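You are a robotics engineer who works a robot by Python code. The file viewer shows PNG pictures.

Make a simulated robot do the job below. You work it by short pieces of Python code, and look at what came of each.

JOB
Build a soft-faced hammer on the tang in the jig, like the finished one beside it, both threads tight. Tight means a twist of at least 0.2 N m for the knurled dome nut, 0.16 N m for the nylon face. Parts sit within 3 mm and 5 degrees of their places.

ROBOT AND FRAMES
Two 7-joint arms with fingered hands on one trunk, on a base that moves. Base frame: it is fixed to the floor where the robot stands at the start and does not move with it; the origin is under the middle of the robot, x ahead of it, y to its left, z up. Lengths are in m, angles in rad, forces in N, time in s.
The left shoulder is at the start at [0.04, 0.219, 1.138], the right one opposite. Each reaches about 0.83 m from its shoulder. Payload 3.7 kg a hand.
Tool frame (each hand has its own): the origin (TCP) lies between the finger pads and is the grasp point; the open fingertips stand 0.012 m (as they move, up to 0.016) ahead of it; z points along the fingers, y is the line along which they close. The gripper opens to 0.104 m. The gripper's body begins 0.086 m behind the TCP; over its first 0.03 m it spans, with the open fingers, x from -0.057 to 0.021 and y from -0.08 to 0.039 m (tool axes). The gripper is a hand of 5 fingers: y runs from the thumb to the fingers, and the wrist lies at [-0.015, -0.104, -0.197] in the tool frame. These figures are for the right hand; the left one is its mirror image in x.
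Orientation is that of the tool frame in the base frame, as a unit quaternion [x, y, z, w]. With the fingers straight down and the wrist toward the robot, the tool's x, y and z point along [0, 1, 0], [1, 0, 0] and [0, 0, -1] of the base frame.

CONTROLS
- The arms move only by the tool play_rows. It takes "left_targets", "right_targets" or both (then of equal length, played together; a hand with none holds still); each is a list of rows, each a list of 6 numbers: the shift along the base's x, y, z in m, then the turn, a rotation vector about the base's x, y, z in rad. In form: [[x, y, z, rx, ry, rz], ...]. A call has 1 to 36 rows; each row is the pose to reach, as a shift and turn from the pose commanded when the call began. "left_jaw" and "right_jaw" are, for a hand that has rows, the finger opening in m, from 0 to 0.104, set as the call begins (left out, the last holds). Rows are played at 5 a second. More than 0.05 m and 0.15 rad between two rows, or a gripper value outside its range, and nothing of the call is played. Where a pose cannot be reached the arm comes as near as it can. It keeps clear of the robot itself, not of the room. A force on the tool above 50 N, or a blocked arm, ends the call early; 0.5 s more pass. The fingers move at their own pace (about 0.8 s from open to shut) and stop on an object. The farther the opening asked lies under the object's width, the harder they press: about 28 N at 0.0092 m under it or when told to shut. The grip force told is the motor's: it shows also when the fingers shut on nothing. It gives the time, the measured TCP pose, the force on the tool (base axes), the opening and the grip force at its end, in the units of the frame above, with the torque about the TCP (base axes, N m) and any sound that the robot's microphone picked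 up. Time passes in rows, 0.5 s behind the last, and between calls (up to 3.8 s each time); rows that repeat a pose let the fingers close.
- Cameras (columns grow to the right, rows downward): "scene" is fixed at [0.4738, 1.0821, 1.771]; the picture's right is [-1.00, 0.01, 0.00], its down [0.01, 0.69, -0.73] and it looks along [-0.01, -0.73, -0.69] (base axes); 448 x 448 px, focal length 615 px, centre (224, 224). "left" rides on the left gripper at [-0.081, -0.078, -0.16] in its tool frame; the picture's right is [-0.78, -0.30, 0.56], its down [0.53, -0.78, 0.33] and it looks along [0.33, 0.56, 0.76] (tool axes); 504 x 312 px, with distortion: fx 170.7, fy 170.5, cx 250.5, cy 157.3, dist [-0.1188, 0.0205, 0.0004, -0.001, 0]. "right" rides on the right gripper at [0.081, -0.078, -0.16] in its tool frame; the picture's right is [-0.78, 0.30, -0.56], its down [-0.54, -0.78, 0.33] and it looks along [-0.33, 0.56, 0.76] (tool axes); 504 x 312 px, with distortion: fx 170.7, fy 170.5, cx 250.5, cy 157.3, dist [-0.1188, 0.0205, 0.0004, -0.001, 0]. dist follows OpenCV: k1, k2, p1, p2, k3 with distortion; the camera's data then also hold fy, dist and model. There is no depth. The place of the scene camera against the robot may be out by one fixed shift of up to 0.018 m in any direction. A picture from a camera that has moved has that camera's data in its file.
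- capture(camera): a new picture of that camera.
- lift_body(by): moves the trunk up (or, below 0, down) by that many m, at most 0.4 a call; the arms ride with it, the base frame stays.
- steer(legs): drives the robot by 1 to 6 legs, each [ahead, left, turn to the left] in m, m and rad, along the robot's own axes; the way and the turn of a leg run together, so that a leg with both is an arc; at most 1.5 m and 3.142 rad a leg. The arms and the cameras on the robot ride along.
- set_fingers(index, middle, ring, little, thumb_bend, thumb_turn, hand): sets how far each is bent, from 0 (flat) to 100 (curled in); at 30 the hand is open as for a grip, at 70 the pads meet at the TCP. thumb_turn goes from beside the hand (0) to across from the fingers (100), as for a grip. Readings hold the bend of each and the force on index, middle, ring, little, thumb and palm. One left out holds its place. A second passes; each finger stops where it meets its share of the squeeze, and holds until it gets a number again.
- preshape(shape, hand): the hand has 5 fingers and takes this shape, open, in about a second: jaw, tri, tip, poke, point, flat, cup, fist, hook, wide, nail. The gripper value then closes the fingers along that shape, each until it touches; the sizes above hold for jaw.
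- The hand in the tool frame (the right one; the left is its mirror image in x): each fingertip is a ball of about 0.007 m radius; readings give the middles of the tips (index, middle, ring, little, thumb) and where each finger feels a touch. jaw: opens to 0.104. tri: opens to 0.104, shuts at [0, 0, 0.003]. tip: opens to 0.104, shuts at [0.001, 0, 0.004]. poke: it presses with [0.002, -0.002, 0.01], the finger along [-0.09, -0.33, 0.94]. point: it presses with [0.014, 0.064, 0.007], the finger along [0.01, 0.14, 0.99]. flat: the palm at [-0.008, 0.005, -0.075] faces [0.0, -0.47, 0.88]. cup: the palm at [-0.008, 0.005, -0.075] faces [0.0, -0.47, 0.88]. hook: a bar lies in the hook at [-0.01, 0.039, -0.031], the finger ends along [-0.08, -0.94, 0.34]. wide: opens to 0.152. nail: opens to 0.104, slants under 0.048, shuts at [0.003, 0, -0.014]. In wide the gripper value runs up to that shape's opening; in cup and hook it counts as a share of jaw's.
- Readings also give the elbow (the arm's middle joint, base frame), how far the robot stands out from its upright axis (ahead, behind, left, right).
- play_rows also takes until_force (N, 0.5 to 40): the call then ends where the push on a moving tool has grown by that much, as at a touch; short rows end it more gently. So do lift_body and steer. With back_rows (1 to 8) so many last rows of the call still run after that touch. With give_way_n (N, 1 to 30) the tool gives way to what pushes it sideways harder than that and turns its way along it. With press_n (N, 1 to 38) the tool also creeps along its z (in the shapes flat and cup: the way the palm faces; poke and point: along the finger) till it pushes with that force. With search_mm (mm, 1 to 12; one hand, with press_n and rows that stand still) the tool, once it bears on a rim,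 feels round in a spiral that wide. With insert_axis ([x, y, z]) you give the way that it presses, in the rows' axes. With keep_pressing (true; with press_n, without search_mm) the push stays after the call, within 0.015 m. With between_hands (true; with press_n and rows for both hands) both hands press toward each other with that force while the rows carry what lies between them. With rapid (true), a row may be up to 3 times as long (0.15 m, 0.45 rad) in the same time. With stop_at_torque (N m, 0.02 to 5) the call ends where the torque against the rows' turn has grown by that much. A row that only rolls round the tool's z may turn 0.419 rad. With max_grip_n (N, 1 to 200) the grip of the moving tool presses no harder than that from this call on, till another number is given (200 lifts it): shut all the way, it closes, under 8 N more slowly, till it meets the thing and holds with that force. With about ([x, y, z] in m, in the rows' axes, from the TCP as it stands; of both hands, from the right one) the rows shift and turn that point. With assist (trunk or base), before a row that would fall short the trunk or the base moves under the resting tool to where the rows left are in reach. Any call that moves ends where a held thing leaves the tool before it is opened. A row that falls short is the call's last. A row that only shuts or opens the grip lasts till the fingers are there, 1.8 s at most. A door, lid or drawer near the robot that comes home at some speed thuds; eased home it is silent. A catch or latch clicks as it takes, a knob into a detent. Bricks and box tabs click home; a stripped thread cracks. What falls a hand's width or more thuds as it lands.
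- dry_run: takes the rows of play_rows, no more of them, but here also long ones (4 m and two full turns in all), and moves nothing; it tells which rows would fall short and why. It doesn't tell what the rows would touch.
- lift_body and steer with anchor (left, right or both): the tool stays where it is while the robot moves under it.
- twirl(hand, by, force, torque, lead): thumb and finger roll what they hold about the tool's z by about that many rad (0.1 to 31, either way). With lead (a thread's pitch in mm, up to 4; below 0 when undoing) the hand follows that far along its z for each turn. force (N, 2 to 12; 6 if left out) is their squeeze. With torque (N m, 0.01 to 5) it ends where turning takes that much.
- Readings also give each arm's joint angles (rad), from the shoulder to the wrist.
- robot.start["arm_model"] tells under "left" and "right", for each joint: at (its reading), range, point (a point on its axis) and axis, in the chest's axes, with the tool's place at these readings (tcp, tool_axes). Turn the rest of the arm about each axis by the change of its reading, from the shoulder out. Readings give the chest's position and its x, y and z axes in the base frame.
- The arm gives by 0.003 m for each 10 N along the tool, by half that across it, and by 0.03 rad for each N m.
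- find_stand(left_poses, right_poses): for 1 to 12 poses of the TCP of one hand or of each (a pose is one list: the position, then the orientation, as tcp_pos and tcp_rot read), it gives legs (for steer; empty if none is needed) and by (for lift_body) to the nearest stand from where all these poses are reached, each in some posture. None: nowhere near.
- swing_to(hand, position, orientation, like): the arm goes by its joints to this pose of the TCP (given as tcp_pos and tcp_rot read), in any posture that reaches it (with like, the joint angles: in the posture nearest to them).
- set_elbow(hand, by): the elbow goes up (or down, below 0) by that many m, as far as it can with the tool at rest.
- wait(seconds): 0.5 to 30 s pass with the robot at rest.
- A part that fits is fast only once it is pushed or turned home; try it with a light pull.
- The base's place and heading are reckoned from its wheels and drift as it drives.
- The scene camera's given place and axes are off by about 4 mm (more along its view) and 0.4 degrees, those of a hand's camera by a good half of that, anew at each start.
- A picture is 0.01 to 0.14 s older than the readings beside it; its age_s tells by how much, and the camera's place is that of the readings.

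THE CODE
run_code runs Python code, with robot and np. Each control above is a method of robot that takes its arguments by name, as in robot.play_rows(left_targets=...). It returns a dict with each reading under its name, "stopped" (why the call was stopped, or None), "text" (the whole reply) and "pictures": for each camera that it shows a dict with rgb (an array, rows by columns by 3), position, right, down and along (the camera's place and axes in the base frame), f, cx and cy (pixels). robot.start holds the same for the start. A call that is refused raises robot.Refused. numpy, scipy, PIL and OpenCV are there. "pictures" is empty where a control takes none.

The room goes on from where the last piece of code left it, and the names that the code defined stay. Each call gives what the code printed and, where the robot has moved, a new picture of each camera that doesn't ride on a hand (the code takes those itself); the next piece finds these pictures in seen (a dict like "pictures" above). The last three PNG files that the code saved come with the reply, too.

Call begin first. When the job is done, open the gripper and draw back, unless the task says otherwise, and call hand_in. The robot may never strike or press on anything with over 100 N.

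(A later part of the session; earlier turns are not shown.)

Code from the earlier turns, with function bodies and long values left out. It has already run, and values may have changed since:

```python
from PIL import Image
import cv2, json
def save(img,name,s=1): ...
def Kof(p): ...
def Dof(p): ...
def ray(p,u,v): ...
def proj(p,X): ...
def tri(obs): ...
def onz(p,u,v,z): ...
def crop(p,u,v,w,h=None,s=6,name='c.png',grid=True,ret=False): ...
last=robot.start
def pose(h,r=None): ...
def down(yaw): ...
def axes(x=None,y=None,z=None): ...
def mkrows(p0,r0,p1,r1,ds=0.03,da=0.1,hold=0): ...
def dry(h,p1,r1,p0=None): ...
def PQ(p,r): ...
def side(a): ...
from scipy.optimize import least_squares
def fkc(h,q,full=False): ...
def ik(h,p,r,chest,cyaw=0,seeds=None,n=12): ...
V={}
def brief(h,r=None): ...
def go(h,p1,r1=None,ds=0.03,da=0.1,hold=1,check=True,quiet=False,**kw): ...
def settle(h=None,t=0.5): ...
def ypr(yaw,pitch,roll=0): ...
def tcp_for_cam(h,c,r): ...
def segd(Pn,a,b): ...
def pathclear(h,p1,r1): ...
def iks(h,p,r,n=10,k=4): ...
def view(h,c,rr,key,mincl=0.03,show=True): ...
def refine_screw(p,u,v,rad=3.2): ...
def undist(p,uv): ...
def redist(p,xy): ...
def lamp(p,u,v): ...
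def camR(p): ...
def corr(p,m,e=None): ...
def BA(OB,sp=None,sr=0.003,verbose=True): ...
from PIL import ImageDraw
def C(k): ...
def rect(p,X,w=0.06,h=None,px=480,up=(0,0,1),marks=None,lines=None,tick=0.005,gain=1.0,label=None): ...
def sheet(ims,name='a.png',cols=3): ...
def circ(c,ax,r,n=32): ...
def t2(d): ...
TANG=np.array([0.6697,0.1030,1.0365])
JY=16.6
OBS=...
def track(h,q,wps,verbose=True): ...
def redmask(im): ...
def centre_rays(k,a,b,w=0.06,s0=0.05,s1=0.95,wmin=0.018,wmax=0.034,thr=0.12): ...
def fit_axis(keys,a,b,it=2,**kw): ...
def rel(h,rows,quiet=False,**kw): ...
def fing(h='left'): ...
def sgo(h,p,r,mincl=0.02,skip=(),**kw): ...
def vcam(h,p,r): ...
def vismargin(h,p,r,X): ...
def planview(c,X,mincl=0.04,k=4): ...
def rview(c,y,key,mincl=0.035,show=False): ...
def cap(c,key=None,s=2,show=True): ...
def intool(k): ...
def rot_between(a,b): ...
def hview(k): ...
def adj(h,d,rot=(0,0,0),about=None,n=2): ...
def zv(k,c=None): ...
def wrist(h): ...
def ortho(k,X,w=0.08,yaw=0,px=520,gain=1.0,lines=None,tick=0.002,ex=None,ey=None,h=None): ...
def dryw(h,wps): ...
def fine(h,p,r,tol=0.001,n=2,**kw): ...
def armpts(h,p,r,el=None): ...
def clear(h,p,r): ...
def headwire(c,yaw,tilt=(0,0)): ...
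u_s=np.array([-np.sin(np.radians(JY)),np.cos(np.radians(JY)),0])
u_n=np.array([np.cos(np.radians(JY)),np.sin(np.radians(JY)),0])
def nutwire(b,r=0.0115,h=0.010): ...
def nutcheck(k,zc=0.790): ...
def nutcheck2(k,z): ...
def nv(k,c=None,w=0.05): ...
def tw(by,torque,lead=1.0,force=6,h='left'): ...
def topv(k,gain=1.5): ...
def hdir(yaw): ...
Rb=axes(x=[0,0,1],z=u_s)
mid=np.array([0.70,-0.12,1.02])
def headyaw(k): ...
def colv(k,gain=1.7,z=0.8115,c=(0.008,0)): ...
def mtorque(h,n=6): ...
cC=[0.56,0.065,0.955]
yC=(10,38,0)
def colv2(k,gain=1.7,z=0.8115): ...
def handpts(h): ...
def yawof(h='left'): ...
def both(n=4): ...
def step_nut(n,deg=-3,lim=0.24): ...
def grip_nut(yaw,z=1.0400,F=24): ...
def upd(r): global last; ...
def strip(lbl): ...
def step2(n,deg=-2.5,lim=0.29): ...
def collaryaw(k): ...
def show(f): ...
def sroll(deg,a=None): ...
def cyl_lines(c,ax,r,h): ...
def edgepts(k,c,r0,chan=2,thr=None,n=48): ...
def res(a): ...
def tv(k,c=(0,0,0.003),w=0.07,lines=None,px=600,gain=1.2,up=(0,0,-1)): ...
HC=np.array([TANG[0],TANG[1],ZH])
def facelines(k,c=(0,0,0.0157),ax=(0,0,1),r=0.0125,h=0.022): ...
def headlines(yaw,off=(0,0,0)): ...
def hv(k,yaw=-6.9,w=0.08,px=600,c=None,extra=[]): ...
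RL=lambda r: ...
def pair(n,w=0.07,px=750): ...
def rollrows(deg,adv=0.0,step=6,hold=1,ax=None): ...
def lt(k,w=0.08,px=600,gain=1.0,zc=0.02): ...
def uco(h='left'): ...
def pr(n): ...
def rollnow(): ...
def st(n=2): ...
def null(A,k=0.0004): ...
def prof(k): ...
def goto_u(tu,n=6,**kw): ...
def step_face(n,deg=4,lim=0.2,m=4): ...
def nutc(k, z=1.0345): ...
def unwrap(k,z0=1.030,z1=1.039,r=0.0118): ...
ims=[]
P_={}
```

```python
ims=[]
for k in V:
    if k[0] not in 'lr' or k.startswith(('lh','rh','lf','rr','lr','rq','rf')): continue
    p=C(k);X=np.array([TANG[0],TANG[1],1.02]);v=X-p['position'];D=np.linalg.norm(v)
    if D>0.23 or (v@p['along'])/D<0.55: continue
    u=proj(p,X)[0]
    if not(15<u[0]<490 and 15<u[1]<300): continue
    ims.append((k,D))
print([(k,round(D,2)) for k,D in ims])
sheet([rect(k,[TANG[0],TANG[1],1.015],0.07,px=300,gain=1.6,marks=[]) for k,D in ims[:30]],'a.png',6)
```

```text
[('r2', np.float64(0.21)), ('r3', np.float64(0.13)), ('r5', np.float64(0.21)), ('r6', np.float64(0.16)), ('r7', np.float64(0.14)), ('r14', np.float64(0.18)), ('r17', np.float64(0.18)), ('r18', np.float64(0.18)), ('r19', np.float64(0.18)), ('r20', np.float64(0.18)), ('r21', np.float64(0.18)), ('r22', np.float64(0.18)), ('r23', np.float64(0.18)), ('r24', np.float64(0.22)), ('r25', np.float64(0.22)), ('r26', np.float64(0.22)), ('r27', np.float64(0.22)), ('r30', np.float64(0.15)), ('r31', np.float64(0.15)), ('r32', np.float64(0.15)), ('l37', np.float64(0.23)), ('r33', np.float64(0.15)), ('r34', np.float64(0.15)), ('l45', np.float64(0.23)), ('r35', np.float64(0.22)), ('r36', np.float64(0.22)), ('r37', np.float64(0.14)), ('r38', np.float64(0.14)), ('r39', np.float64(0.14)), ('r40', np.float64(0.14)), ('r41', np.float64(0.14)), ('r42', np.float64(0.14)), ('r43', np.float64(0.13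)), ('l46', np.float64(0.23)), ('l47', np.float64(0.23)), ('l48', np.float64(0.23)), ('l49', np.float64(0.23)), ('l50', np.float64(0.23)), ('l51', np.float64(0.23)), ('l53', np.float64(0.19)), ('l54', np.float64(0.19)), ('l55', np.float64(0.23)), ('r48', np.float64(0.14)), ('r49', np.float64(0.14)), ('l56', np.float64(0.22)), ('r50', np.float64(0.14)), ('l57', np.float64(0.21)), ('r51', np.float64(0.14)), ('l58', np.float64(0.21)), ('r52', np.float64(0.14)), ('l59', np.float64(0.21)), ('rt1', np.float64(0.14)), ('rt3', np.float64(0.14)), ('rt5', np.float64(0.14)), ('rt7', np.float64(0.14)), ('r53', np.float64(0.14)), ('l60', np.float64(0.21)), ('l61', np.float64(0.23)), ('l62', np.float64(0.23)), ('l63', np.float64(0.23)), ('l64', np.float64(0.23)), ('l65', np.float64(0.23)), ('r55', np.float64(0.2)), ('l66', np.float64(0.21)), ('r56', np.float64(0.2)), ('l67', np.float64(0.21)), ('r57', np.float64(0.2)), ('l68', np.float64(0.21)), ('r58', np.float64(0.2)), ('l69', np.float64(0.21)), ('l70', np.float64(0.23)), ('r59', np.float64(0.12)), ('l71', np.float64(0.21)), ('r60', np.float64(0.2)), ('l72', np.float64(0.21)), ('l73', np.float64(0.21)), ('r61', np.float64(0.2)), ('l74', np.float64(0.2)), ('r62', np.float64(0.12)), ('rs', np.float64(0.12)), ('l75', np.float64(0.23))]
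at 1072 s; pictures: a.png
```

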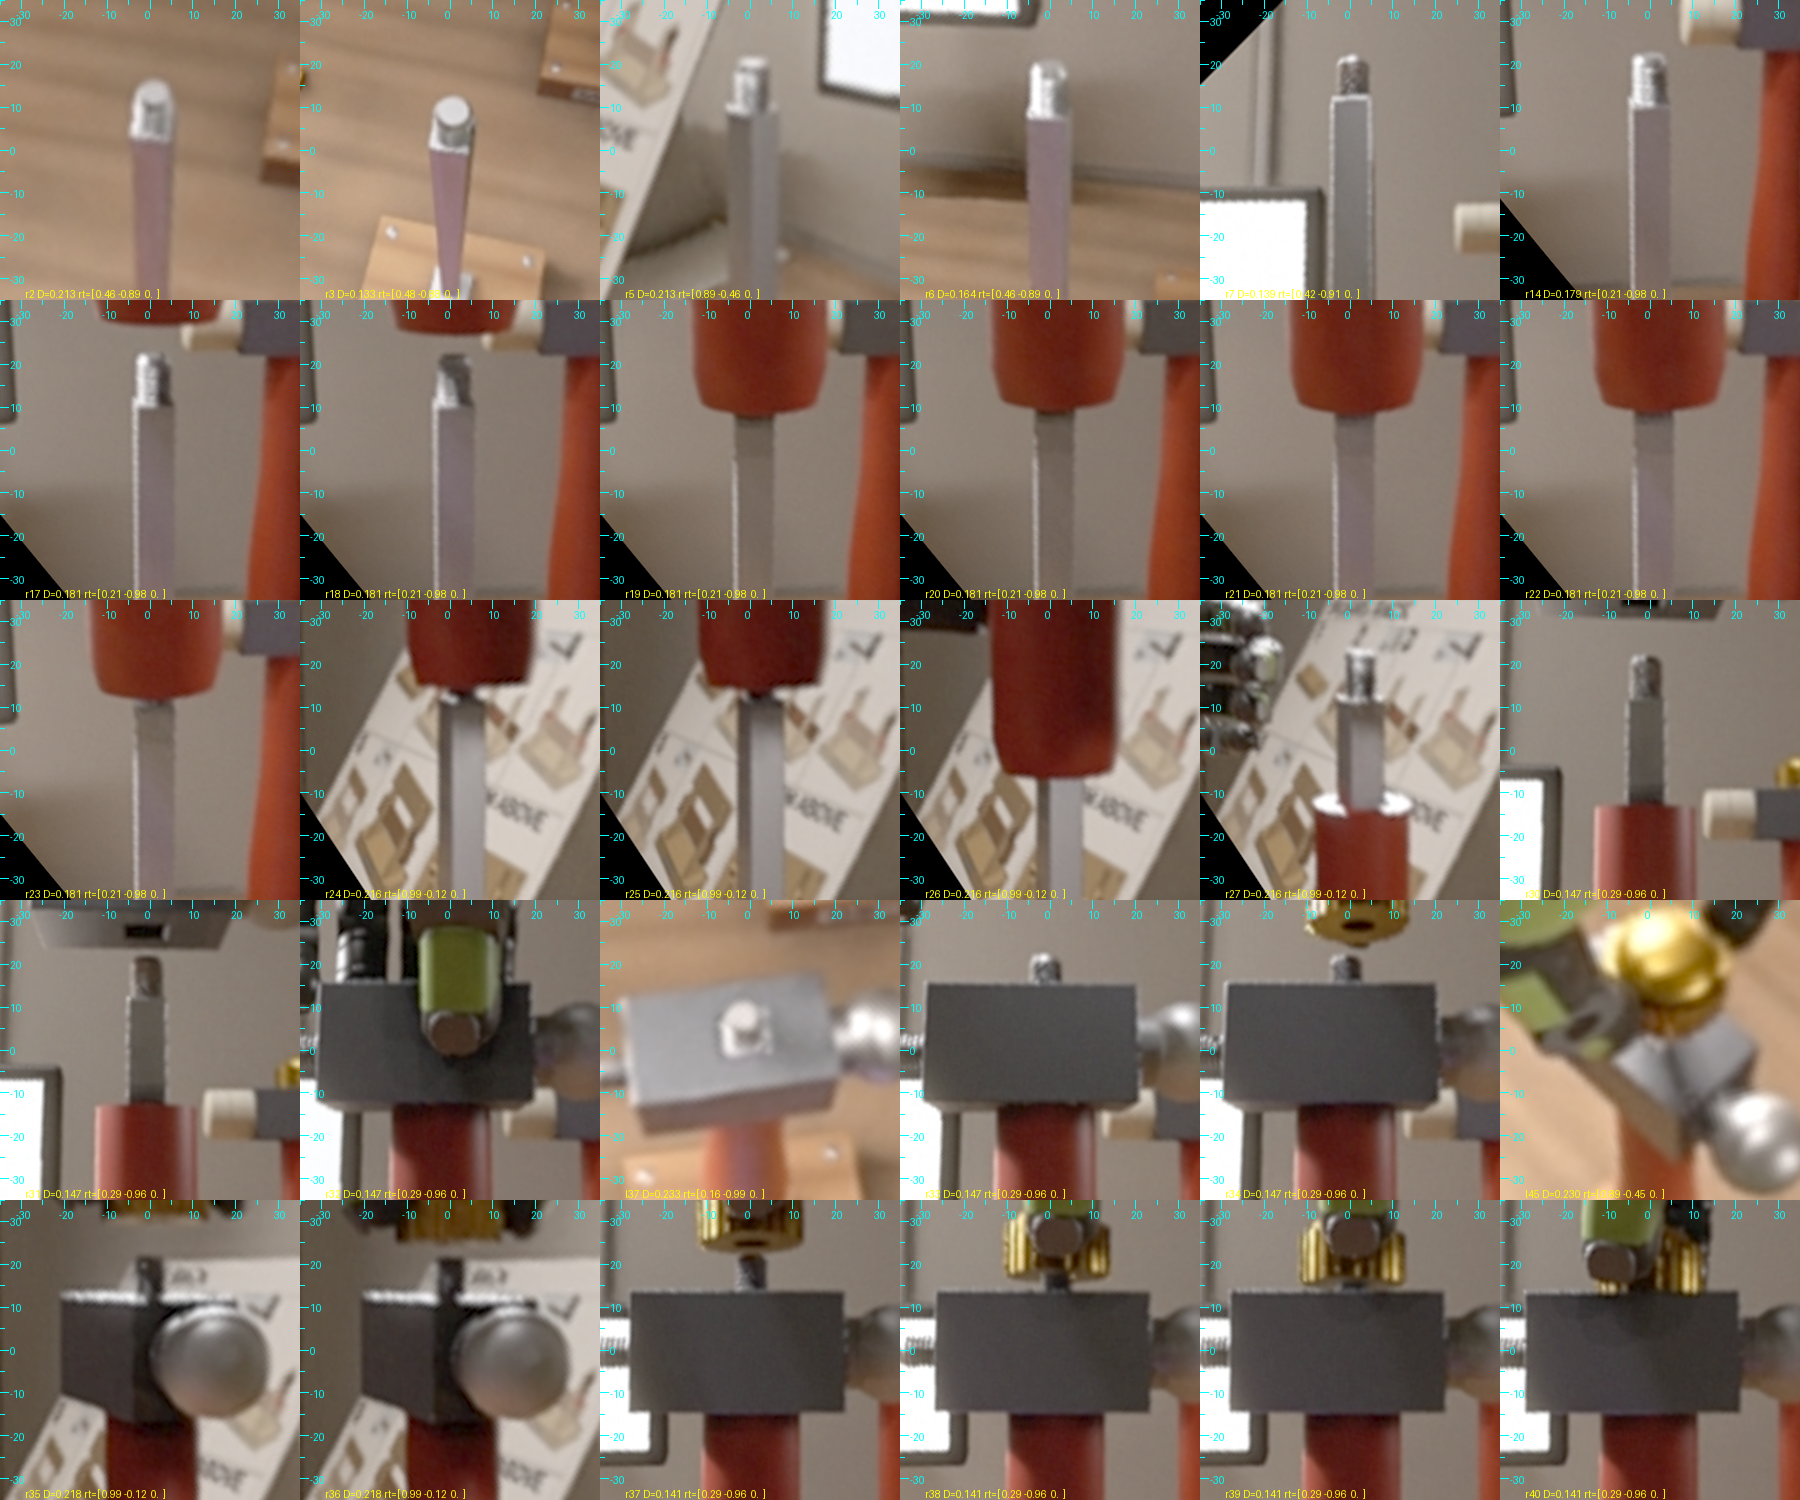

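```python
for k in ('l37','l46','l47','l48','l49','l50','l51','l55','l61','l62','l63','l64','l65','l70','l75'):
    print(k,V[k]['L'][0],headyaw(k))
print(dryw('left',[(HC+0.12*u_s+[0,0,0.04],RL(-45)),([0.65,0.20,1.085],down(0)),([0.665,0.17,1.075],down(0))]))
print(pathclear('left',HC+0.12*u_s+[0,0,0.04],RL(-45)))
```

```text
l37 [0.6654 0.167  1.0774] (1.78, 14.07, 0.12)
l46 [0.6714 0.1017 1.0642] (-14.45, 13.74, 2.43)
l47 [0.6632 0.1726 1.077 ] (-5.64, 13.94, 0.1)
l48 [0.6642 0.1725 1.0774] (-5.87, 13.62, 0.14)
l49 [0.6642 0.1727 1.0773] (-5.71, 14.91, 0.12)
l50 [0.6642 0.1727 1.0773] (-5.59, 12.05, 0.15)
l51 [0.6642 0.1722 1.0774] (-5.87, 13.56, 0.15)
l55 [0.6649 0.1731 1.0762] (-0.79, 14.35, 0.22)
l61 [0.6645 0.1698 1.0764] (-2.7, 13.9, 0.2)
l62 [0.6649 0.169  1.0758] (-2.78, 12.67, 0.2)
l63 [0.6652 0.1697 1.0752] (-2.84, 12.75, 0.2)
l64 [0.6653 0.1696 1.0752] (-2.66, 14.99, 0.18)
l65 [0.6651 0.1694 1.0753] (0.14, 12.08, 0.09)
l70 [0.6665 0.1708 1.0769] (-1.64, 12.07, 0.11)
l75 [0.6644 0.1712 1.0741] (-6.9, 12.09, 0.13)
(11, 'left hand would fall short: row 2, 3, 4, 5, 6, 7, 8, 9, 10, 11 (row 2: joint 3, 7 at its end (1 is at the shoulder); short by 0.023 m and 0.175 rad; another posture of the arm reaches the last pose; with assist the robot looks for a place from which the rows are in reach)')
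{'tang': 0.078, 'ref': 0.217, 'refhead': 0.184, 'jig': 0.173, 'head': 0.036, 'board': 0.196, 'bar': 0.145, 'table': 0.172, 'other': 0.121}
at 1072 s; pictures: scene
```

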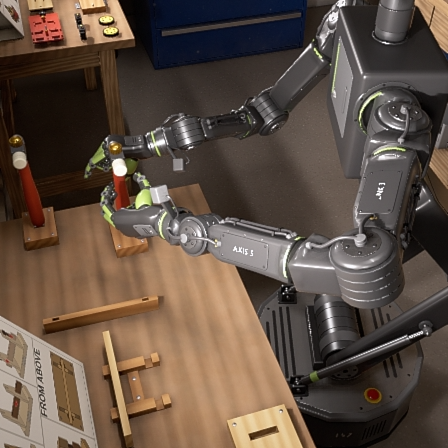

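```python
print(np.round(last['left_joint angles'],2),last['left_elbow'])
W0=HC+0.13*u_s+[0,0,0.04]
for wp in ([(W0,RL(-26)),([0.62,0.22,1.085],down(-30)),([0.665,0.17,1.075],down(0))],
           [(W0,RL(-60)),([0.62,0.22,1.085],down(-30)),([0.665,0.17,1.075],down(0))],
           [(W0,RL(-26)),([0.60,0.23,1.0],down(0)),([0.665,0.17,1.075],down(0))],
           [(W0,RL(0)),([0.60,0.23,1.05],down(0)),([0.665,0.17,1.075],down(0))]):
    print(dryw('left',wp))
```

```text
[ 1.63  1.29 -1.96  1.96  1.    0.05  2.4 ] [0.2633, 0.52, 1.1404]
(12, 'left hand would fall short: row 2, 3, 4, 5, 6, 7, 8, 9, 10, 11, 12 (row 2: joint 3, 7 at its end (1 is at the shoulder); short by 0.004 m and 0.175 rad; another posture of the arm reaches the last pose; with assist the robot looks for a place from which the rows are in reach)')
(16, 'left hand would fall short: row 2, 3, 4, 5, 6, 7, 8, 9, 10, 11, 12, 13, 14, 15, 16 (row 2: joint 3, 7 at its end (1 is at the shoulder); short by 0.019 m and 0.209 rad; another posture of the arm reaches the last pose; with assist the robot looks for a place from which the rows are in reach)')
(10, 'left hand would fall short: row 2, 3, 4, 5, 6, 7, 8, 9, 10 (row 2: joint 3, 7 at its end (1 is at the shoulder); short by 0.007 m and 0.192 rad; another posture of the arm reaches the last pose; with assist the robot looks for a place from which the rows are in reach)')
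(11, 'left hand would fall short: row 5, 6, 7, 8, 9, 10, 11 (row 5: joint 3, 7 at its end (1 is at the shoulder); short by 0.007 m and 0.262 rad; another posture of the arm reaches the last pose; with assist the robot looks for a place from which the rows are in reach)')
at 1072 s; pictures: scene
```

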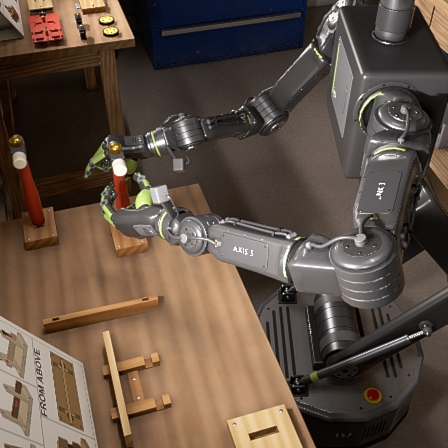

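```python
upd(robot.set_elbow(hand='left',by=-0.08));brief('left');print(last['left_elbow'])
for wp in ([(W0,RL(-50)),([0.62,0.22,1.085],down(-30)),([0.665,0.17,1.075],down(0))],
           [(HC+0.13*u_s,RL(-60)),([0.58,0.24,1.0],down(-30)),([0.665,0.17,1.075],down(0))]):
    print(dryw('left',wp))
```

```text
>> ['left hand out of reach, approached as far as the arm can: row 1']
left t=1072.9 stop: None p [0.644  0.1992 1.0171] F [-0.8, -0.1, 0.5] T [-0.02, -0.01, -0.01] gap 0.0428 grip 0.1 q [ 1.57  1.3  -1.9   1.96  0.78  0.04  2.6 ]
[0.2637, 0.5177, 1.141]
(14, 'left hand would fall short: row 1, 2, 3, 4, 5, 6, 7, 8, 9, 10, 11, 12, 13, 14 (row 1: joint 3, 7 at its end (1 is at the shoulder); short by 0.006 m and 0.035 rad; another posture of the arm reaches the last pose; with assist the robot looks for a place from which the rows are in reach)')
(16, 'left hand would fall short: row 2, 3, 4, 5, 6, 7, 8, 9, 10, 11, 12, 13, 14, 15, 16 (row 2: joint 3, 7 at its end (1 is at the shoulder); short by 0.011 m and 0.192 rad; another posture of the arm reaches the last pose; with assist the robot looks for a place from which the rows are in reach)')
at 1073 s; pictures: scene
```

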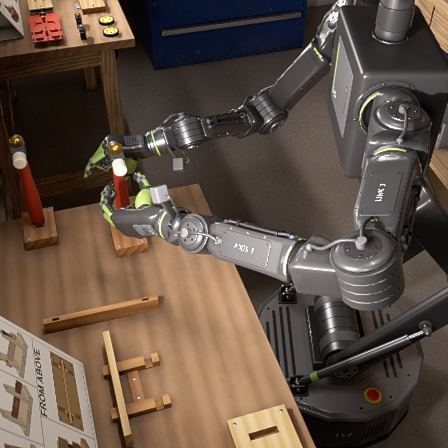

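```python
p0,r0=pose('left')
ok=[]
for yaw in (-25,-12,0,12,25):
  for ro in (-26,0,20):
    for dp in ([0,0.03,0],[-0.06,0.03,0],[0,0.03,0.06]):
        w1=(p0+dp,sroll(ro,JY-90+yaw));w2=([0.60,0.24,1.05],sroll(-60,JY-90+yaw));w3=([0.665,0.17,1.075],down(0))
        n,t=dryw('left',[w1,w2,([0.62,0.22,1.085],down(-30)),w3])
        if 'every row' in t: ok.append((yaw,ro,dp))
print(ok)
```

```text
[(12, -26, [0, 0.03, 0]), (12, -26, [-0.06, 0.03, 0]), (12, -26, [0, 0.03, 0.06]), (12, 0, [0, 0.03, 0]), (12, 0, [-0.06, 0.03, 0]), (12, 0, [0, 0.03, 0.06]), (12, 20, [0, 0.03, 0]), (12, 20, [-0.06, 0.03, 0]), (12, 20, [0, 0.03, 0.06]), (25, -26, [0, 0.03, 0]), (25, -26, [-0.06, 0.03, 0]), (25, -26, [0, 0.03, 0.06]), (25, 0, [0, 0.03, 0]), (25, 0, [-0.06, 0.03, 0]), (25, 0, [0, 0.03, 0.06]), (25, 20, [0, 0.03, 0]), (25, 20, [-0.06, 0.03, 0]), (25, 20, [0, 0.03, 0.06])]
at 1073 s; pictures: scene
```

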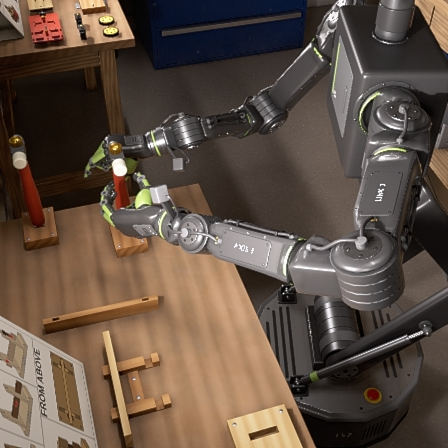

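```python
sgo('left',p0+[0,0.03,0.0],sroll(-26,JY-90+20),ds=0.015,da=0.06)
sgo('left',[0.60,0.24,1.05],sroll(-60,JY-90+20))
sgo('left',[0.62,0.22,1.085],down(-30))
sgo('left',[0.665,0.17,1.078],down(0),mincl=0.015)
settle();cap('left','lq1',show=False);print(headyaw('lq1'))
sheet([topv(k,1.3) for k in ('l75','lq1')],'a.png')
```

```text
{'tang': 0.078, 'ref': 0.217, 'refhead': 0.183, 'jig': 0.168, 'head': 0.036, 'board': 0.192, 'bar': 0.136, 'table': 0.167, 'other': 0.119}
left t=1074.7 stop: None p [0.6433 0.2282 1.0173] F [-0.5, 0.3, -0.2] T [0.02, 0.0, 0.01] gap 0.0428 grip 0.0 q [ 0.51  1.28 -0.73  2.19  0.22 -0.51  3.03]
    err mm [-0.7 -1.   0.2] deg [ 0.15 -0.09 -0.08]
{'tang': 0.098, 'ref': 0.24, 'refhead': 0.204, 'jig': 0.183, 'head': 0.056, 'board': 0.198, 'bar': 0.138, 'table': 0.17, 'other': 0.137}
left t=1076.3 stop: None p [0.6002 0.2402 1.0485] F [-0.7, 0.2, 0.2] T [-0.01, -0.02, -0.01] gap 0.0428 grip 0.0 q [ 0.58  1.48 -0.58  2.24  1.3  -0.61  2.77]
    err mm [ 0.2  0.2 -1.5] deg [-0.29  0.19  0.21]
{'tang': 0.096, 'ref': 0.233, 'refhead': 0.21, 'jig': 0.233, 'head': 0.071, 'board': 0.209, 'bar': 0.176, 'table': 0.204, 'other': 0.149}
left t=1082.0 stop: None p [0.6205 0.2204 1.0859] F [-0.1, -0.7, -0.3] T [0.01, 0.02, 0.02] gap 0.0428 grip 0.0 q [ 1.35  0.88 -0.78  1.82  1.36 -1.59  0.29]
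    err mm [0.5 0.4 0.9] deg [ 0.04  0.16 -0.25]
{'tang': 0.054, 'ref': 0.174, 'refhead': 0.155, 'jig': 0.254, 'head': 0.041, 'board': 0.249, 'bar': 0.273, 'table': 0.287, 'other': 0.136}
left t=1083.6 stop: None p [0.665  0.1686 1.0779] F [-0.7, -0.4, -1.1] T [0.02, 0.0, 0.01] gap 0.0428 grip 0.0 q [ 1.44  0.63 -0.94  1.76  0.98 -1.75  0.87]
    err mm [ 0.  -1.4 -0.1] deg [-0.08 -0.08  0.  ]
(-1.3, 14.38, 1.17)
at 1084 s; pictures: scene, a.png
```

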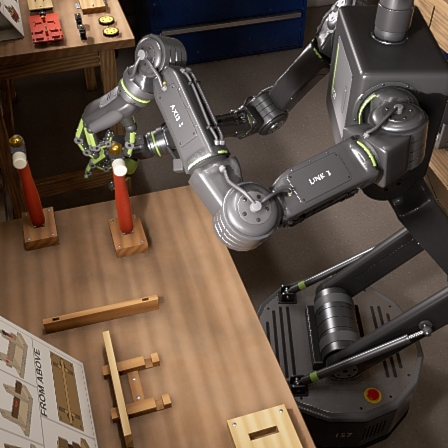

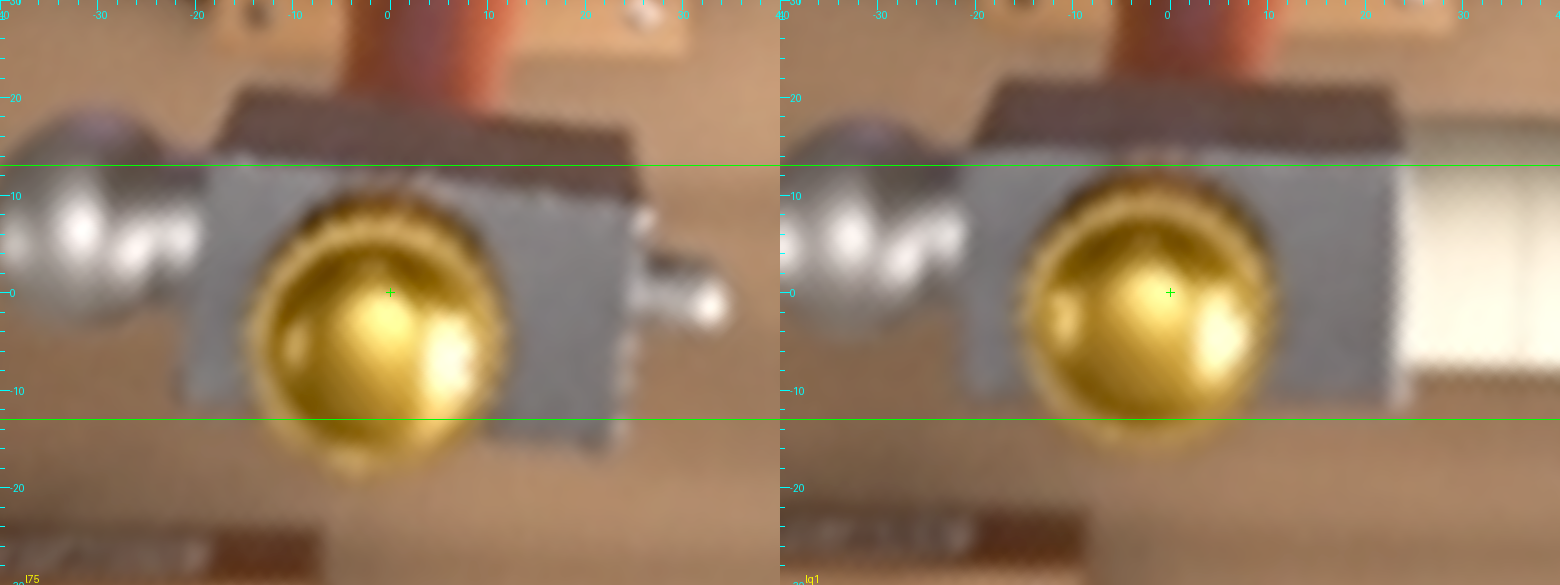

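```python
CO=np.array([TANG[0],TANG[1],0.8125])
Xc=np.array([CO+a*0.012*u_s+b*0.012*u_n for a in (-1,1) for b in (-1,1)])
OBS['jig2']=([0.858,0.112,0.78],[0.878,0.047,0.78],0.04)
for c in ([0.605,0.083,0.895],[0.595,0.08,0.90],[0.61,0.085,0.91]):
    print(c,round(np.linalg.norm(c-CO),3));planview(np.array(c),Xc,mincl=0.022,k=3)
```

```text
[0.605, 0.083, 0.895] 0.107
[0.595, 0.08, 0.9] 0.117
[54.824  0.024  0.    40.     0.   ] [ 0.7576 -0.001   0.8276] 0.57 [ 0.74  0.17 -1.12  1.37 -0.56 -1.02  1.39]
[74.226  0.024 10.    40.     0.   ] [0.7692 0.0285 0.8276] 0.57 [ 0.8   0.17 -1.16  1.3  -0.49 -0.82  1.37]
[55.112  0.024 20.    40.     0.   ] [0.7755 0.0595 0.8276] 0.56 [ 0.84  0.16 -1.18  1.22 -0.42 -0.61  1.32]
[0.61, 0.085, 0.91] 0.116
at 1084 s; pictures: none, as the robot has not moved
```

```python
r=ypr(10,40,0);p=tcp_for_cam('right',[0.595,0.08,0.904],r)
sgo('right',p,r,mincl=0.02,ds=0.01,until_force=4);settle();cap('right','rc0')
sheet([ortho('rc0',[TANG[0],TANG[1],0.8115],0.05,JY-90,900,gain=1.8,tick=0.001)],'a.png');print(collaryaw('rc0'))
```

```text
{'tang': 0.028, 'ref': 0.07, 'refhead': 0.132, 'jig': 0.037, 'head': 0.064, 'board': 0.341, 'bar': 0.197, 'jig2': 0.063, 'table': 0.028, 'other': 0.138}
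right t=1086.9 stop: None p [0.7689 0.0292 0.8304] F [-0.8, -0.6, 0.1] T [0.01, 0.01, 0.02] gap 0.0442 grip 0.1 q [ 0.57  0.02 -0.76  1.32 -0.57 -0.67  1.  ]
    err mm [-0.3  0.7 -1.2] deg [ 0.04 -0.34 -0.07]
(-0.99, 14.38, 0.55)
at 1087 s; pictures: scene, rc0.png, a.png
```

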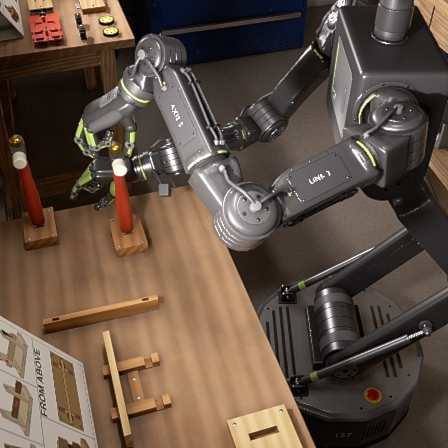

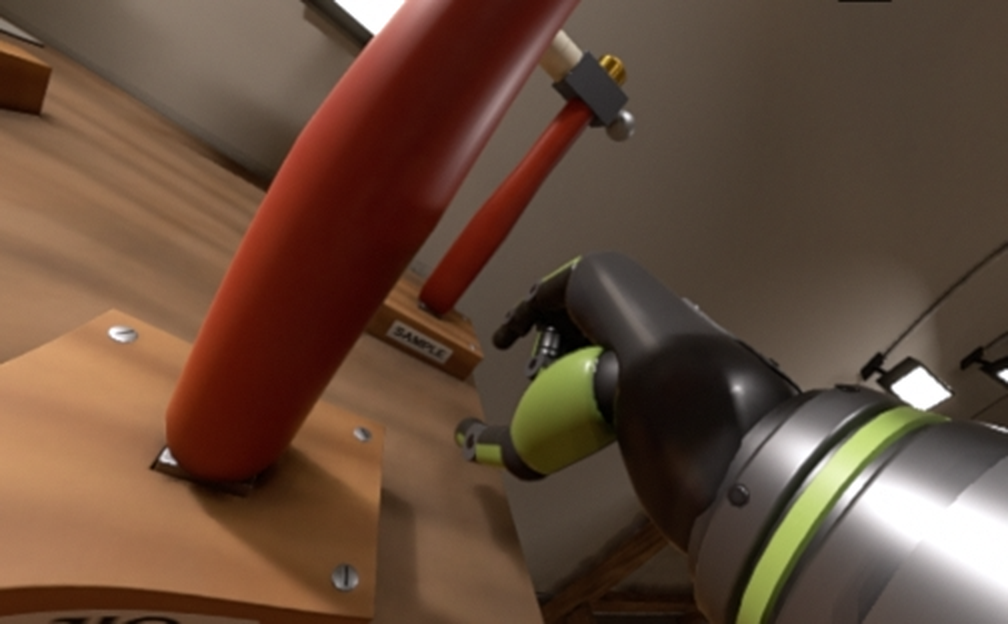

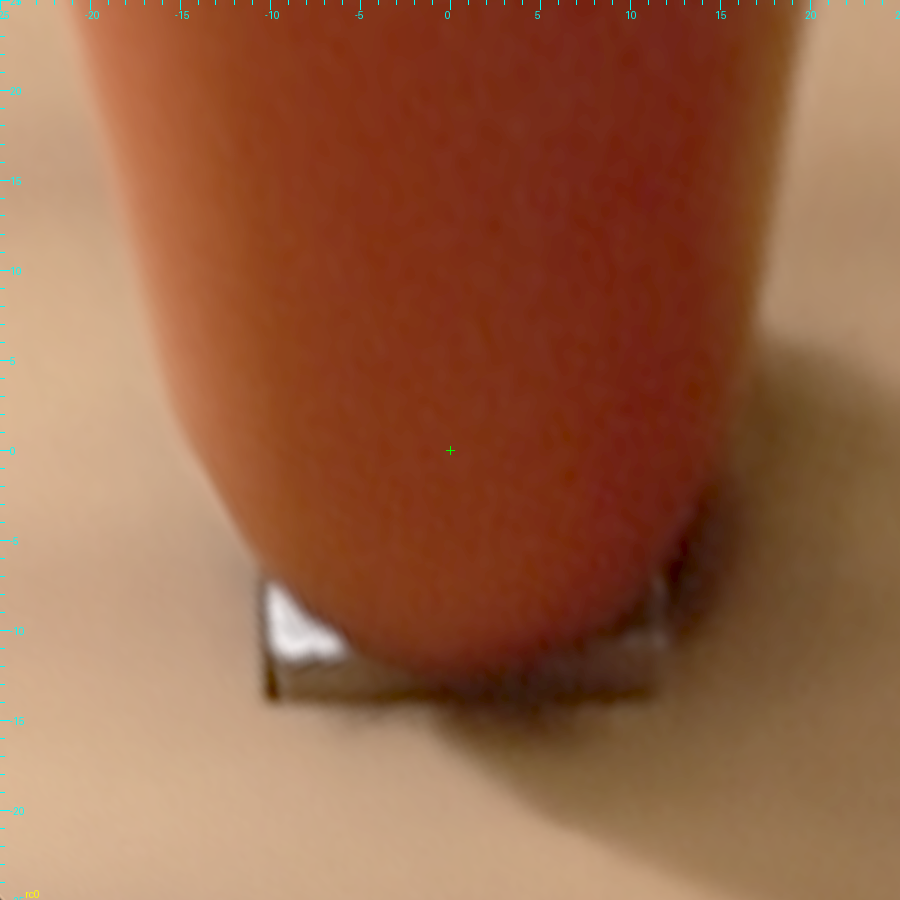

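```python
Rg=down(24);g=np.array([TANG[0],TANG[1],1.0400])-u_n*0.0005-Rg.apply([0,0.0012,0])
sgo('left',g+[0,0,0.04],Rg,mincl=0.0,skip=('tang',),jaw=0.04)
e=[g+[0,0,0.04]-pose('left')[0]]
rel('left',[[0,0,-0.005*i] for i in (1,2,3,3)],quiet=True);e.append(g+[0,0,0.025]-pose('left')[0])
rel('left',[[0,0,-0.004*i] for i in (1,2,3,3)],quiet=True);e.append(g+[0,0,0.013]-pose('left')[0]);print(np.round(np.array(e)*1000,1))
settle();cap('left','lq2',show=False)
def nutv(k):
    t,R_=V[k]['L'];c=t+R_.apply([0,0.0012,0]);c[2]=1.040
    return ortho(k,c,0.07,JY+90,700,gain=1.4,tick=0.001,lines=[circ(c,[0,0,1],0.012)])
sheet([nutv('lq2'),nutv('l74'),nutv('l71')],'a.png')
```

```text
{'tang': 0.021, 'ref': 0.157, 'refhead': 0.149, 'jig': 0.253, 'head': 0.036, 'board': 0.269, 'bar': 0.294, 'jig2': 0.294, 'table': 0.288, 'other': 0.141}
left t=1089.0 stop: None p [0.6668 0.1026 1.0802] F [-0.8, -0.5, 0.6] T [0.03, -0.01, -0.02] gap 0.04 grip 0.1 q [ 1.68  0.4  -1.27  1.62  1.   -1.9   1.44]
    err mm [-1.3  0.2  0.2] deg [0.22 0.13 0.08]
[[ 1.3 -0.2 -0.2]
 [ 1.4 -1.5 -0.4]
 [ 1.9 -2.3  0.6]]
at 1091 s; pictures: scene
```

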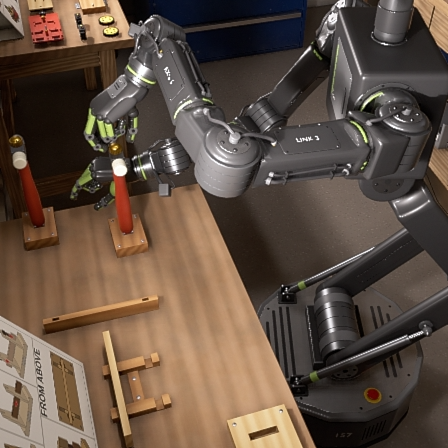

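```python
sheet([nutv('lq2'),nutv('l74'),nutv('l71')],'b.png')
```

```text
at 1091 s; pictures: none, as the robot has not moved
```

```python
import os
print(os.getcwd(),[ (f,os.path.getsize(f)) for f in ('a.png','b.png') if os.path.exists(f)])
print(len(os.listdir('.')))
im=nutv('lq2');print(im.size);im.save('c.png')
```

```text
/workdir/runs/start0 [('a.png', 1051405), ('b.png', 1051405)]
81
(700, 699)
at 1091 s; pictures: c.png
```

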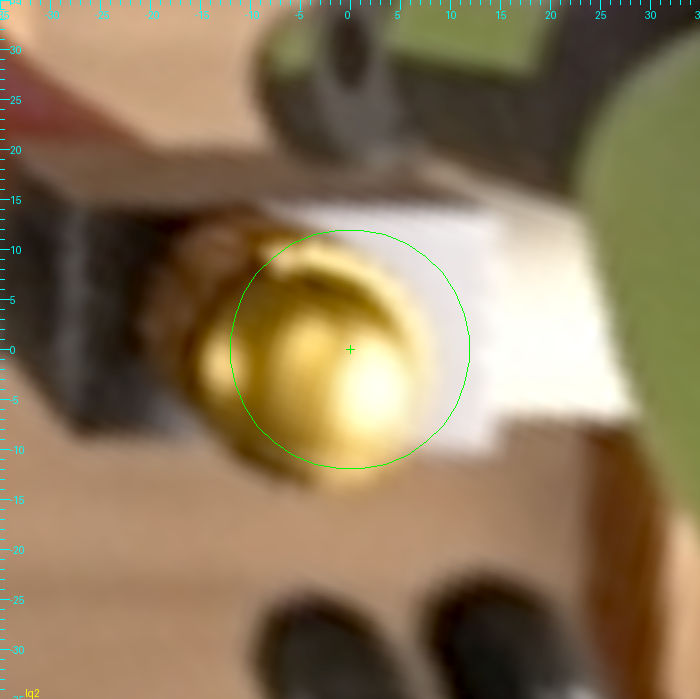

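```python
sheet([nutv(k).resize((560,560)) for k in ('lq2','l74','l71')],'a.png')
```

```text
at 1091 s; pictures: a.png
```

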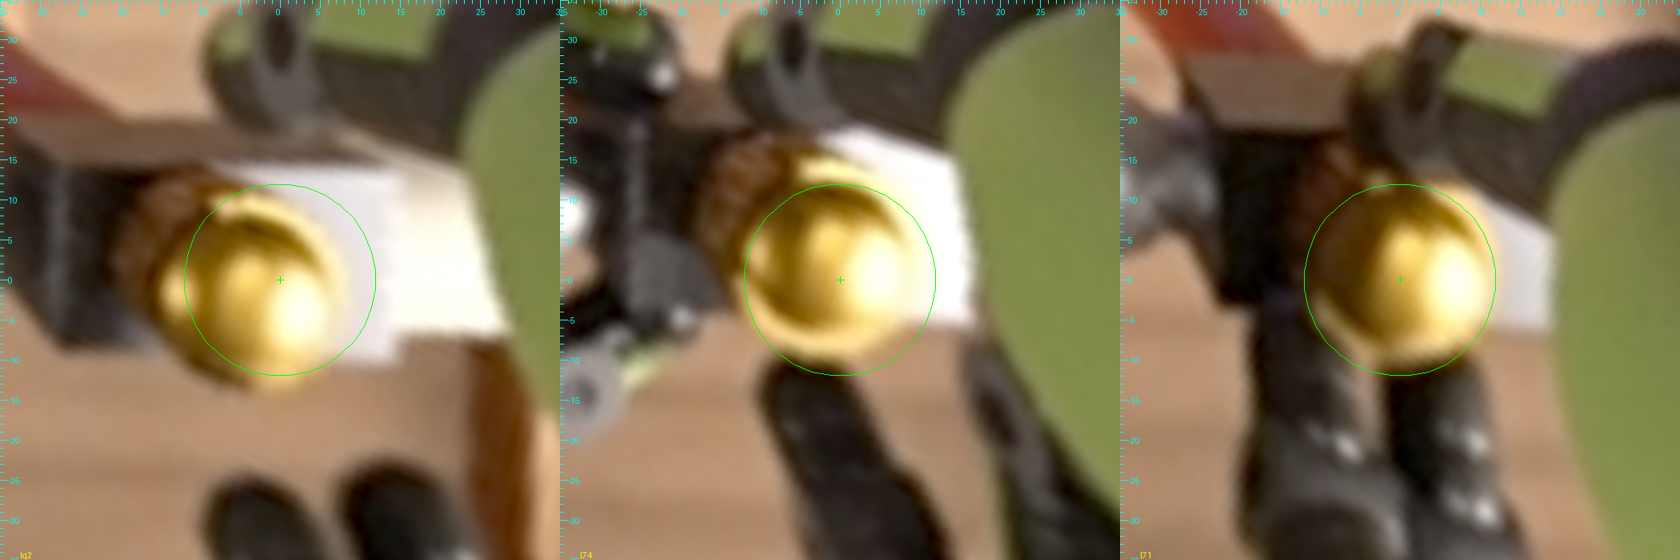

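```python
d=-0.0033*u_s+0.0015*u_n
rel('left',[[d[0],d[1],-0.00325*i] for i in (0,1,2,3,4,4)],until_force=3);print(g-pose('left')[0])
settle();cap('left','lq3',show=False);cap('right','rc1',show=False)
rel('left',[[0,0,0]]*3,jaw=0.030,max_grip_n=8,quiet=True)
rel('left',[[0,0,0]]*5,jaw=0.016,max_grip_n=8,quiet=True);fing();print(both(3).round(2))
cap('left','lq4',show=False);cap('right','rc2',show=False)
colv=lambda k:ortho(k,np.array([TANG[0],TANG[1],0.8115])-0.009*u_n,0.032,JY-90,560,gain=2.0,tick=0.001,h=0.016)
sheet([nutv(k).resize((560,560)) for k in ('lq3','lq4')]+[colv('rc1'),colv('rc2')],'a.png',2)
```

```text
left t=1093.1 stop: None p [0.6683 0.1009 1.0399] F [0.2, -0.7, -0.1] T [0.0, 0.03, 0.04] gap 0.04 grip 0.1 q [ 1.68  0.44 -1.4   1.66  1.03 -1.79  1.52]
[-0.0002  0.0015  0.0001]
bend [64.0, 62.0, 100.0, 100.0, 62.0, 100.0] forces [0.9, 3.4, 0.0, 0.0, 4.1, 0.0] gap 0.0215 grip 5.7
   tips [[-0.0097, 0.0163, 0.0033], [0.0084, 0.0166, 0.0042], [0.0247, -0.0053, -0.0628], [0.0374, -0.0065, -0.0677], [-0.0006, -0.0176, 0.0021]]
   touch [[-0.0058, 0.0107, 0.0026], [0.0059, 0.0129, 0.0037], None, None, [-0.0002, -0.0111, 0.002]]
[ 0.02  0.01 -0.03  0.17  0.28 -0.07 -0.01 -0.02 -0.02 -0.   -0.   -0.06]
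at 1098 s; pictures: scene, a.png
```

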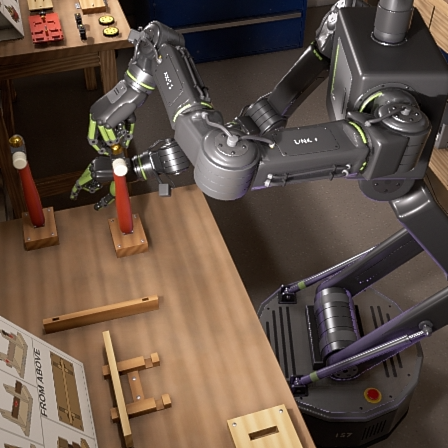

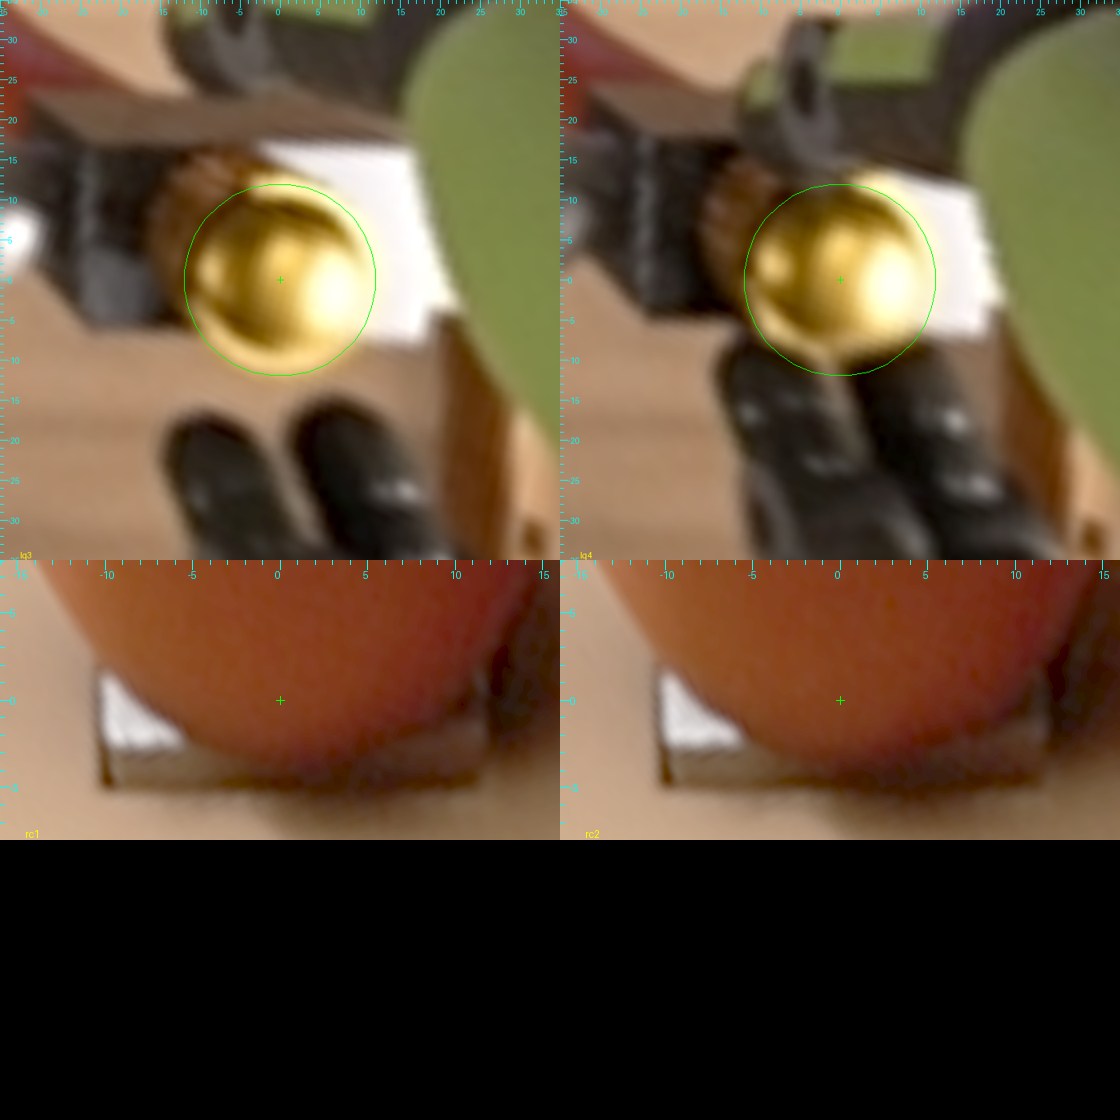

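```python
rel('left',[[0,0,0]]*4,jaw=0.010,max_grip_n=14,quiet=True);fing()
rel('left',[[0,0,0]]*4,jaw=0.005,max_grip_n=24,quiet=True);fing()
LOG=[]
def nstep(deg,m=4):
    a=np.radians(deg)
    r=rel('left',[[0,0,0,0,0,a/2],[0,0,0,0,0,a],[0,0,0,0,0,a]],quiet=True) if deg else last
    A=both(m);t=[x for x in (last.get('left_touch') or []) if x is not None];i=len(LOG)
    cap('left','ln%d'%i,show=False);cap('right','rn%d'%i,show=False);LOG.append((yawof(),A[2]))
    print(i,yawof(),'Tz %.3f'%A[2],'F',A[3:6].round(1),np.array(last['left_finger forces'])[[0,1,4]],(np.array(t)*1000).round(0).tolist(),r['stopped'])
    return A[2]>0.2 or r['stopped'] or len(t)<3 or max(x[2] for x in t)>0.007
nstep(0)
for i in range(6):
    if nstep(-2): break
sheet([colv('rn%d'%i) for i in range(len(LOG))],'a.png',3)
```

```text
bend [64.0, 63.0, 100.0, 100.0, 63.0, 100.0] forces [2.6, 5.6, 0.1, 0.0, 8.3, 0.0] gap 0.0185 grip 10.1
   tips [[-0.0086, 0.0151, 0.0038], [0.0084, 0.0166, 0.0042], [0.0252, -0.0052, -0.0653], [0.0366, -0.0054, -0.0697], [0.0, -0.0159, 0.003]]
   touch [[-0.0063, 0.0101, 0.0041], [0.0074, 0.0114, 0.0044], None, None, [-0.0009, -0.0111, 0.0032]]
bend [65.0, 63.0, 100.0, 100.0, 64.0, 100.0] forces [6.6, 10.2, 0.1, 0.0, 14.9, 0.1] gap 0.0174 grip 16.3
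   tips [[-0.0077, 0.0141, 0.0031], [0.0084, 0.0155, 0.0044], [0.0252, -0.0053, -0.066], [0.0369, -0.0051, -0.0719], [0.0, -0.0159, 0.003]]
   touch [[-0.0058, 0.01, 0.0027], [0.0054, 0.0112, 0.0041], None, None, [-0.0001, -0.0103, 0.0029]]
0 24.1 Tz 0.003 F [-0.1  0.3  0.1] [ 6.5 10.2 14.9] [[-6.0, 10.0, 4.0], [6.0, 12.0, 4.0], [0.0, -10.0, 3.0]] None
1 22.3 Tz 0.022 F [0.2 0.4 0.4] [ 6.6 10.5 15. ] [[-6.0, 10.0, 3.0], [7.0, 12.0, 3.0], [-0.0, -10.0, 2.0]] None
2 20.4 Tz 0.068 F [0.2 0.2 0.7] [10.1 16.7 22.9] [[-7.0, 10.0, 3.0], [6.0, 12.0, 4.0], [0.0, -11.0, 3.0]] None
3 18.2 Tz 0.078 F [0.1 0.3 2.5] [10.3 17.  23.3] [[-8.0, 10.0, 3.0], [5.0, 13.0, 4.0], [0.0, -11.0, 3.0]] None
4 16.3 Tz 0.098 F [0.3 0.6 0.7] [10.2 16.7 23.1] [[-7.0, 12.0, 3.0], [5.0, 12.0, 4.0], [-0.0, -11.0, 3.0]] None
5 14.5 Tz 0.148 F [0.  0.7 0.9] [ 9.  17.5 22.9] [[-7.0, 11.0, 4.0], [5.0, 14.0, 5.0], [-1.0, -11.0, 2.0]] None
6 12.5 Tz 0.177 F [0.2 1.  2.8] [ 6.6 16.6 21.9] [[-6.0, 11.0, 4.0], [6.0, 14.0, 4.0], [0.0, -11.0, 3.0]] None
at 1119 s; pictures: scene, a.png
```

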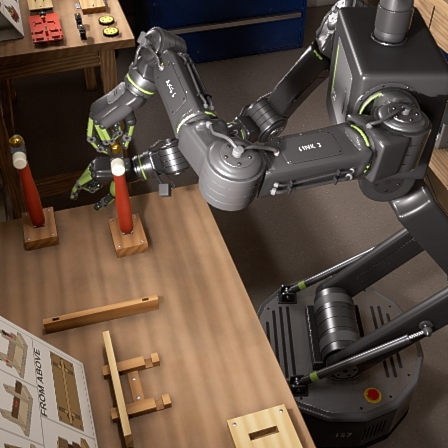

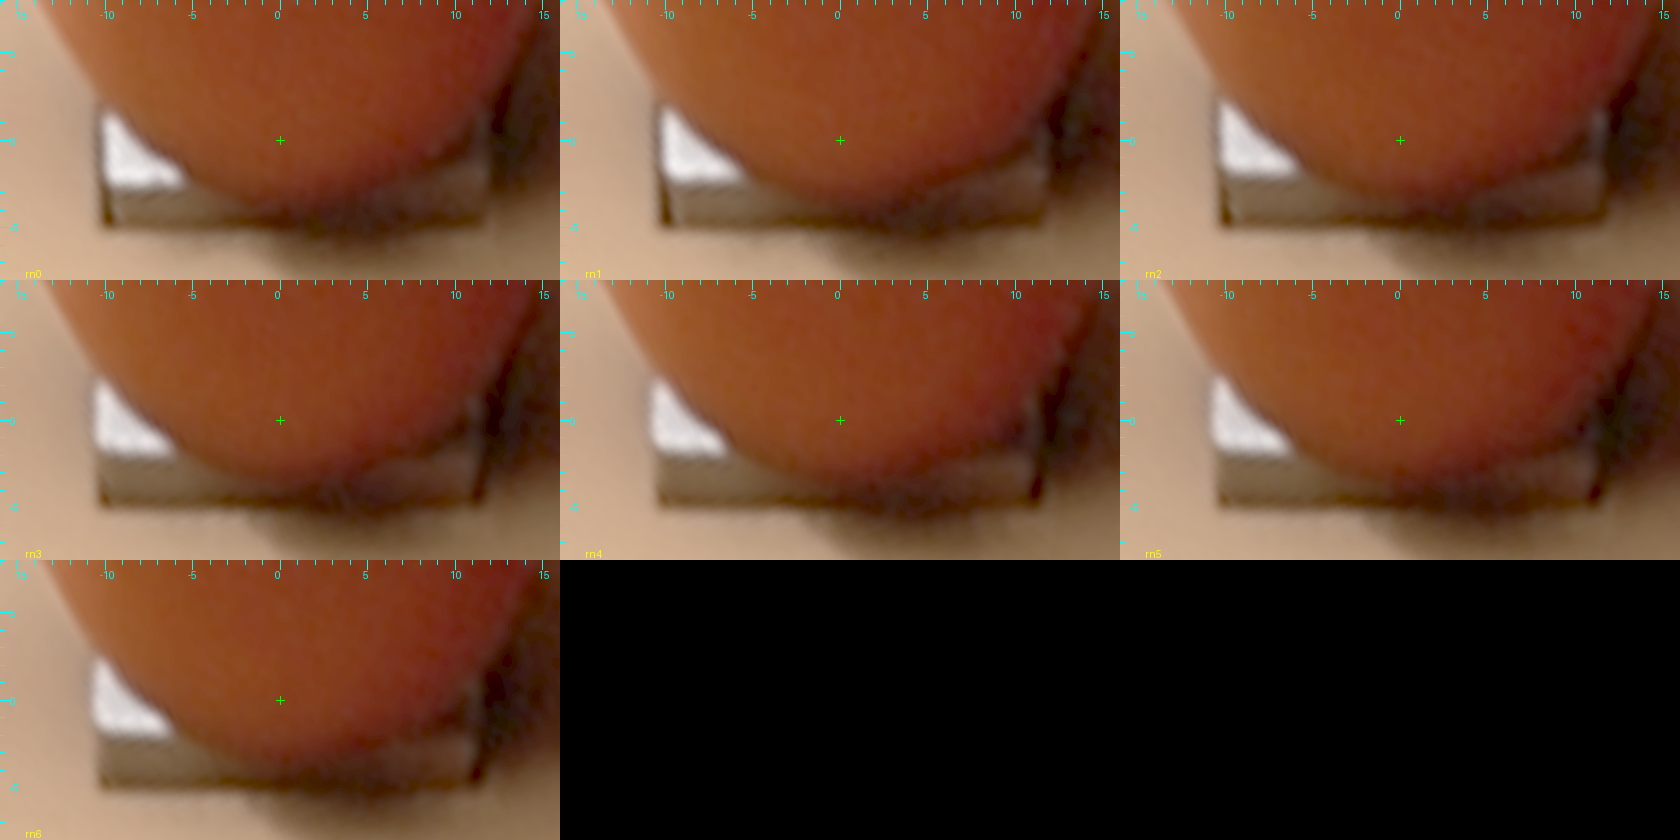

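```python
def edgeang(k,z,xs,y0,y1,chan=0,sign=1):
    c=np.array([TANG[0],TANG[1],z]);p=C(k);ys=np.arange(y0,y1,0.1);E=[]
    for x in xs:
        uv=proj(p,c+x/1000*u_s-ys[:,None]/1000*u_n).astype(np.float32)
        b=cv2.remap(p['rgb'].astype(np.float32),uv[None,:,0],uv[None,:,1],cv2.INTER_CUBIC)[0][:,chan]
        g=sign*np.gradient(cv2.GaussianBlur(np.log(b+10).reshape(-1,1),(1,0),sigmaX=0.1,sigmaY=5).ravel());i=np.argmax(g)
        w=np.clip(g-0.5*g[i],0,None)*(np.abs(ys-ys[i])<1.5);E.append((w@ys)/w.sum())
    E=np.array(E);o=least_squares(lambda a:a[0]*xs+a[1]-E,[0,E.mean()],loss='soft_l1',f_scale=0.2)
    return round(float(np.degrees(np.arctan(o.x[0]))),2),round(float(o.x[1]),2),round(float(o.fun.std()),2)
sheet([ortho(k,[TANG[0],TANG[1],1.0283],0.09,JY+90,800,gain=1.6,h=0.06) for k in ('ln0','ln3','ln4','ln6')],'a.png',2)
```

```text
at 1119 s; pictures: a.png
```

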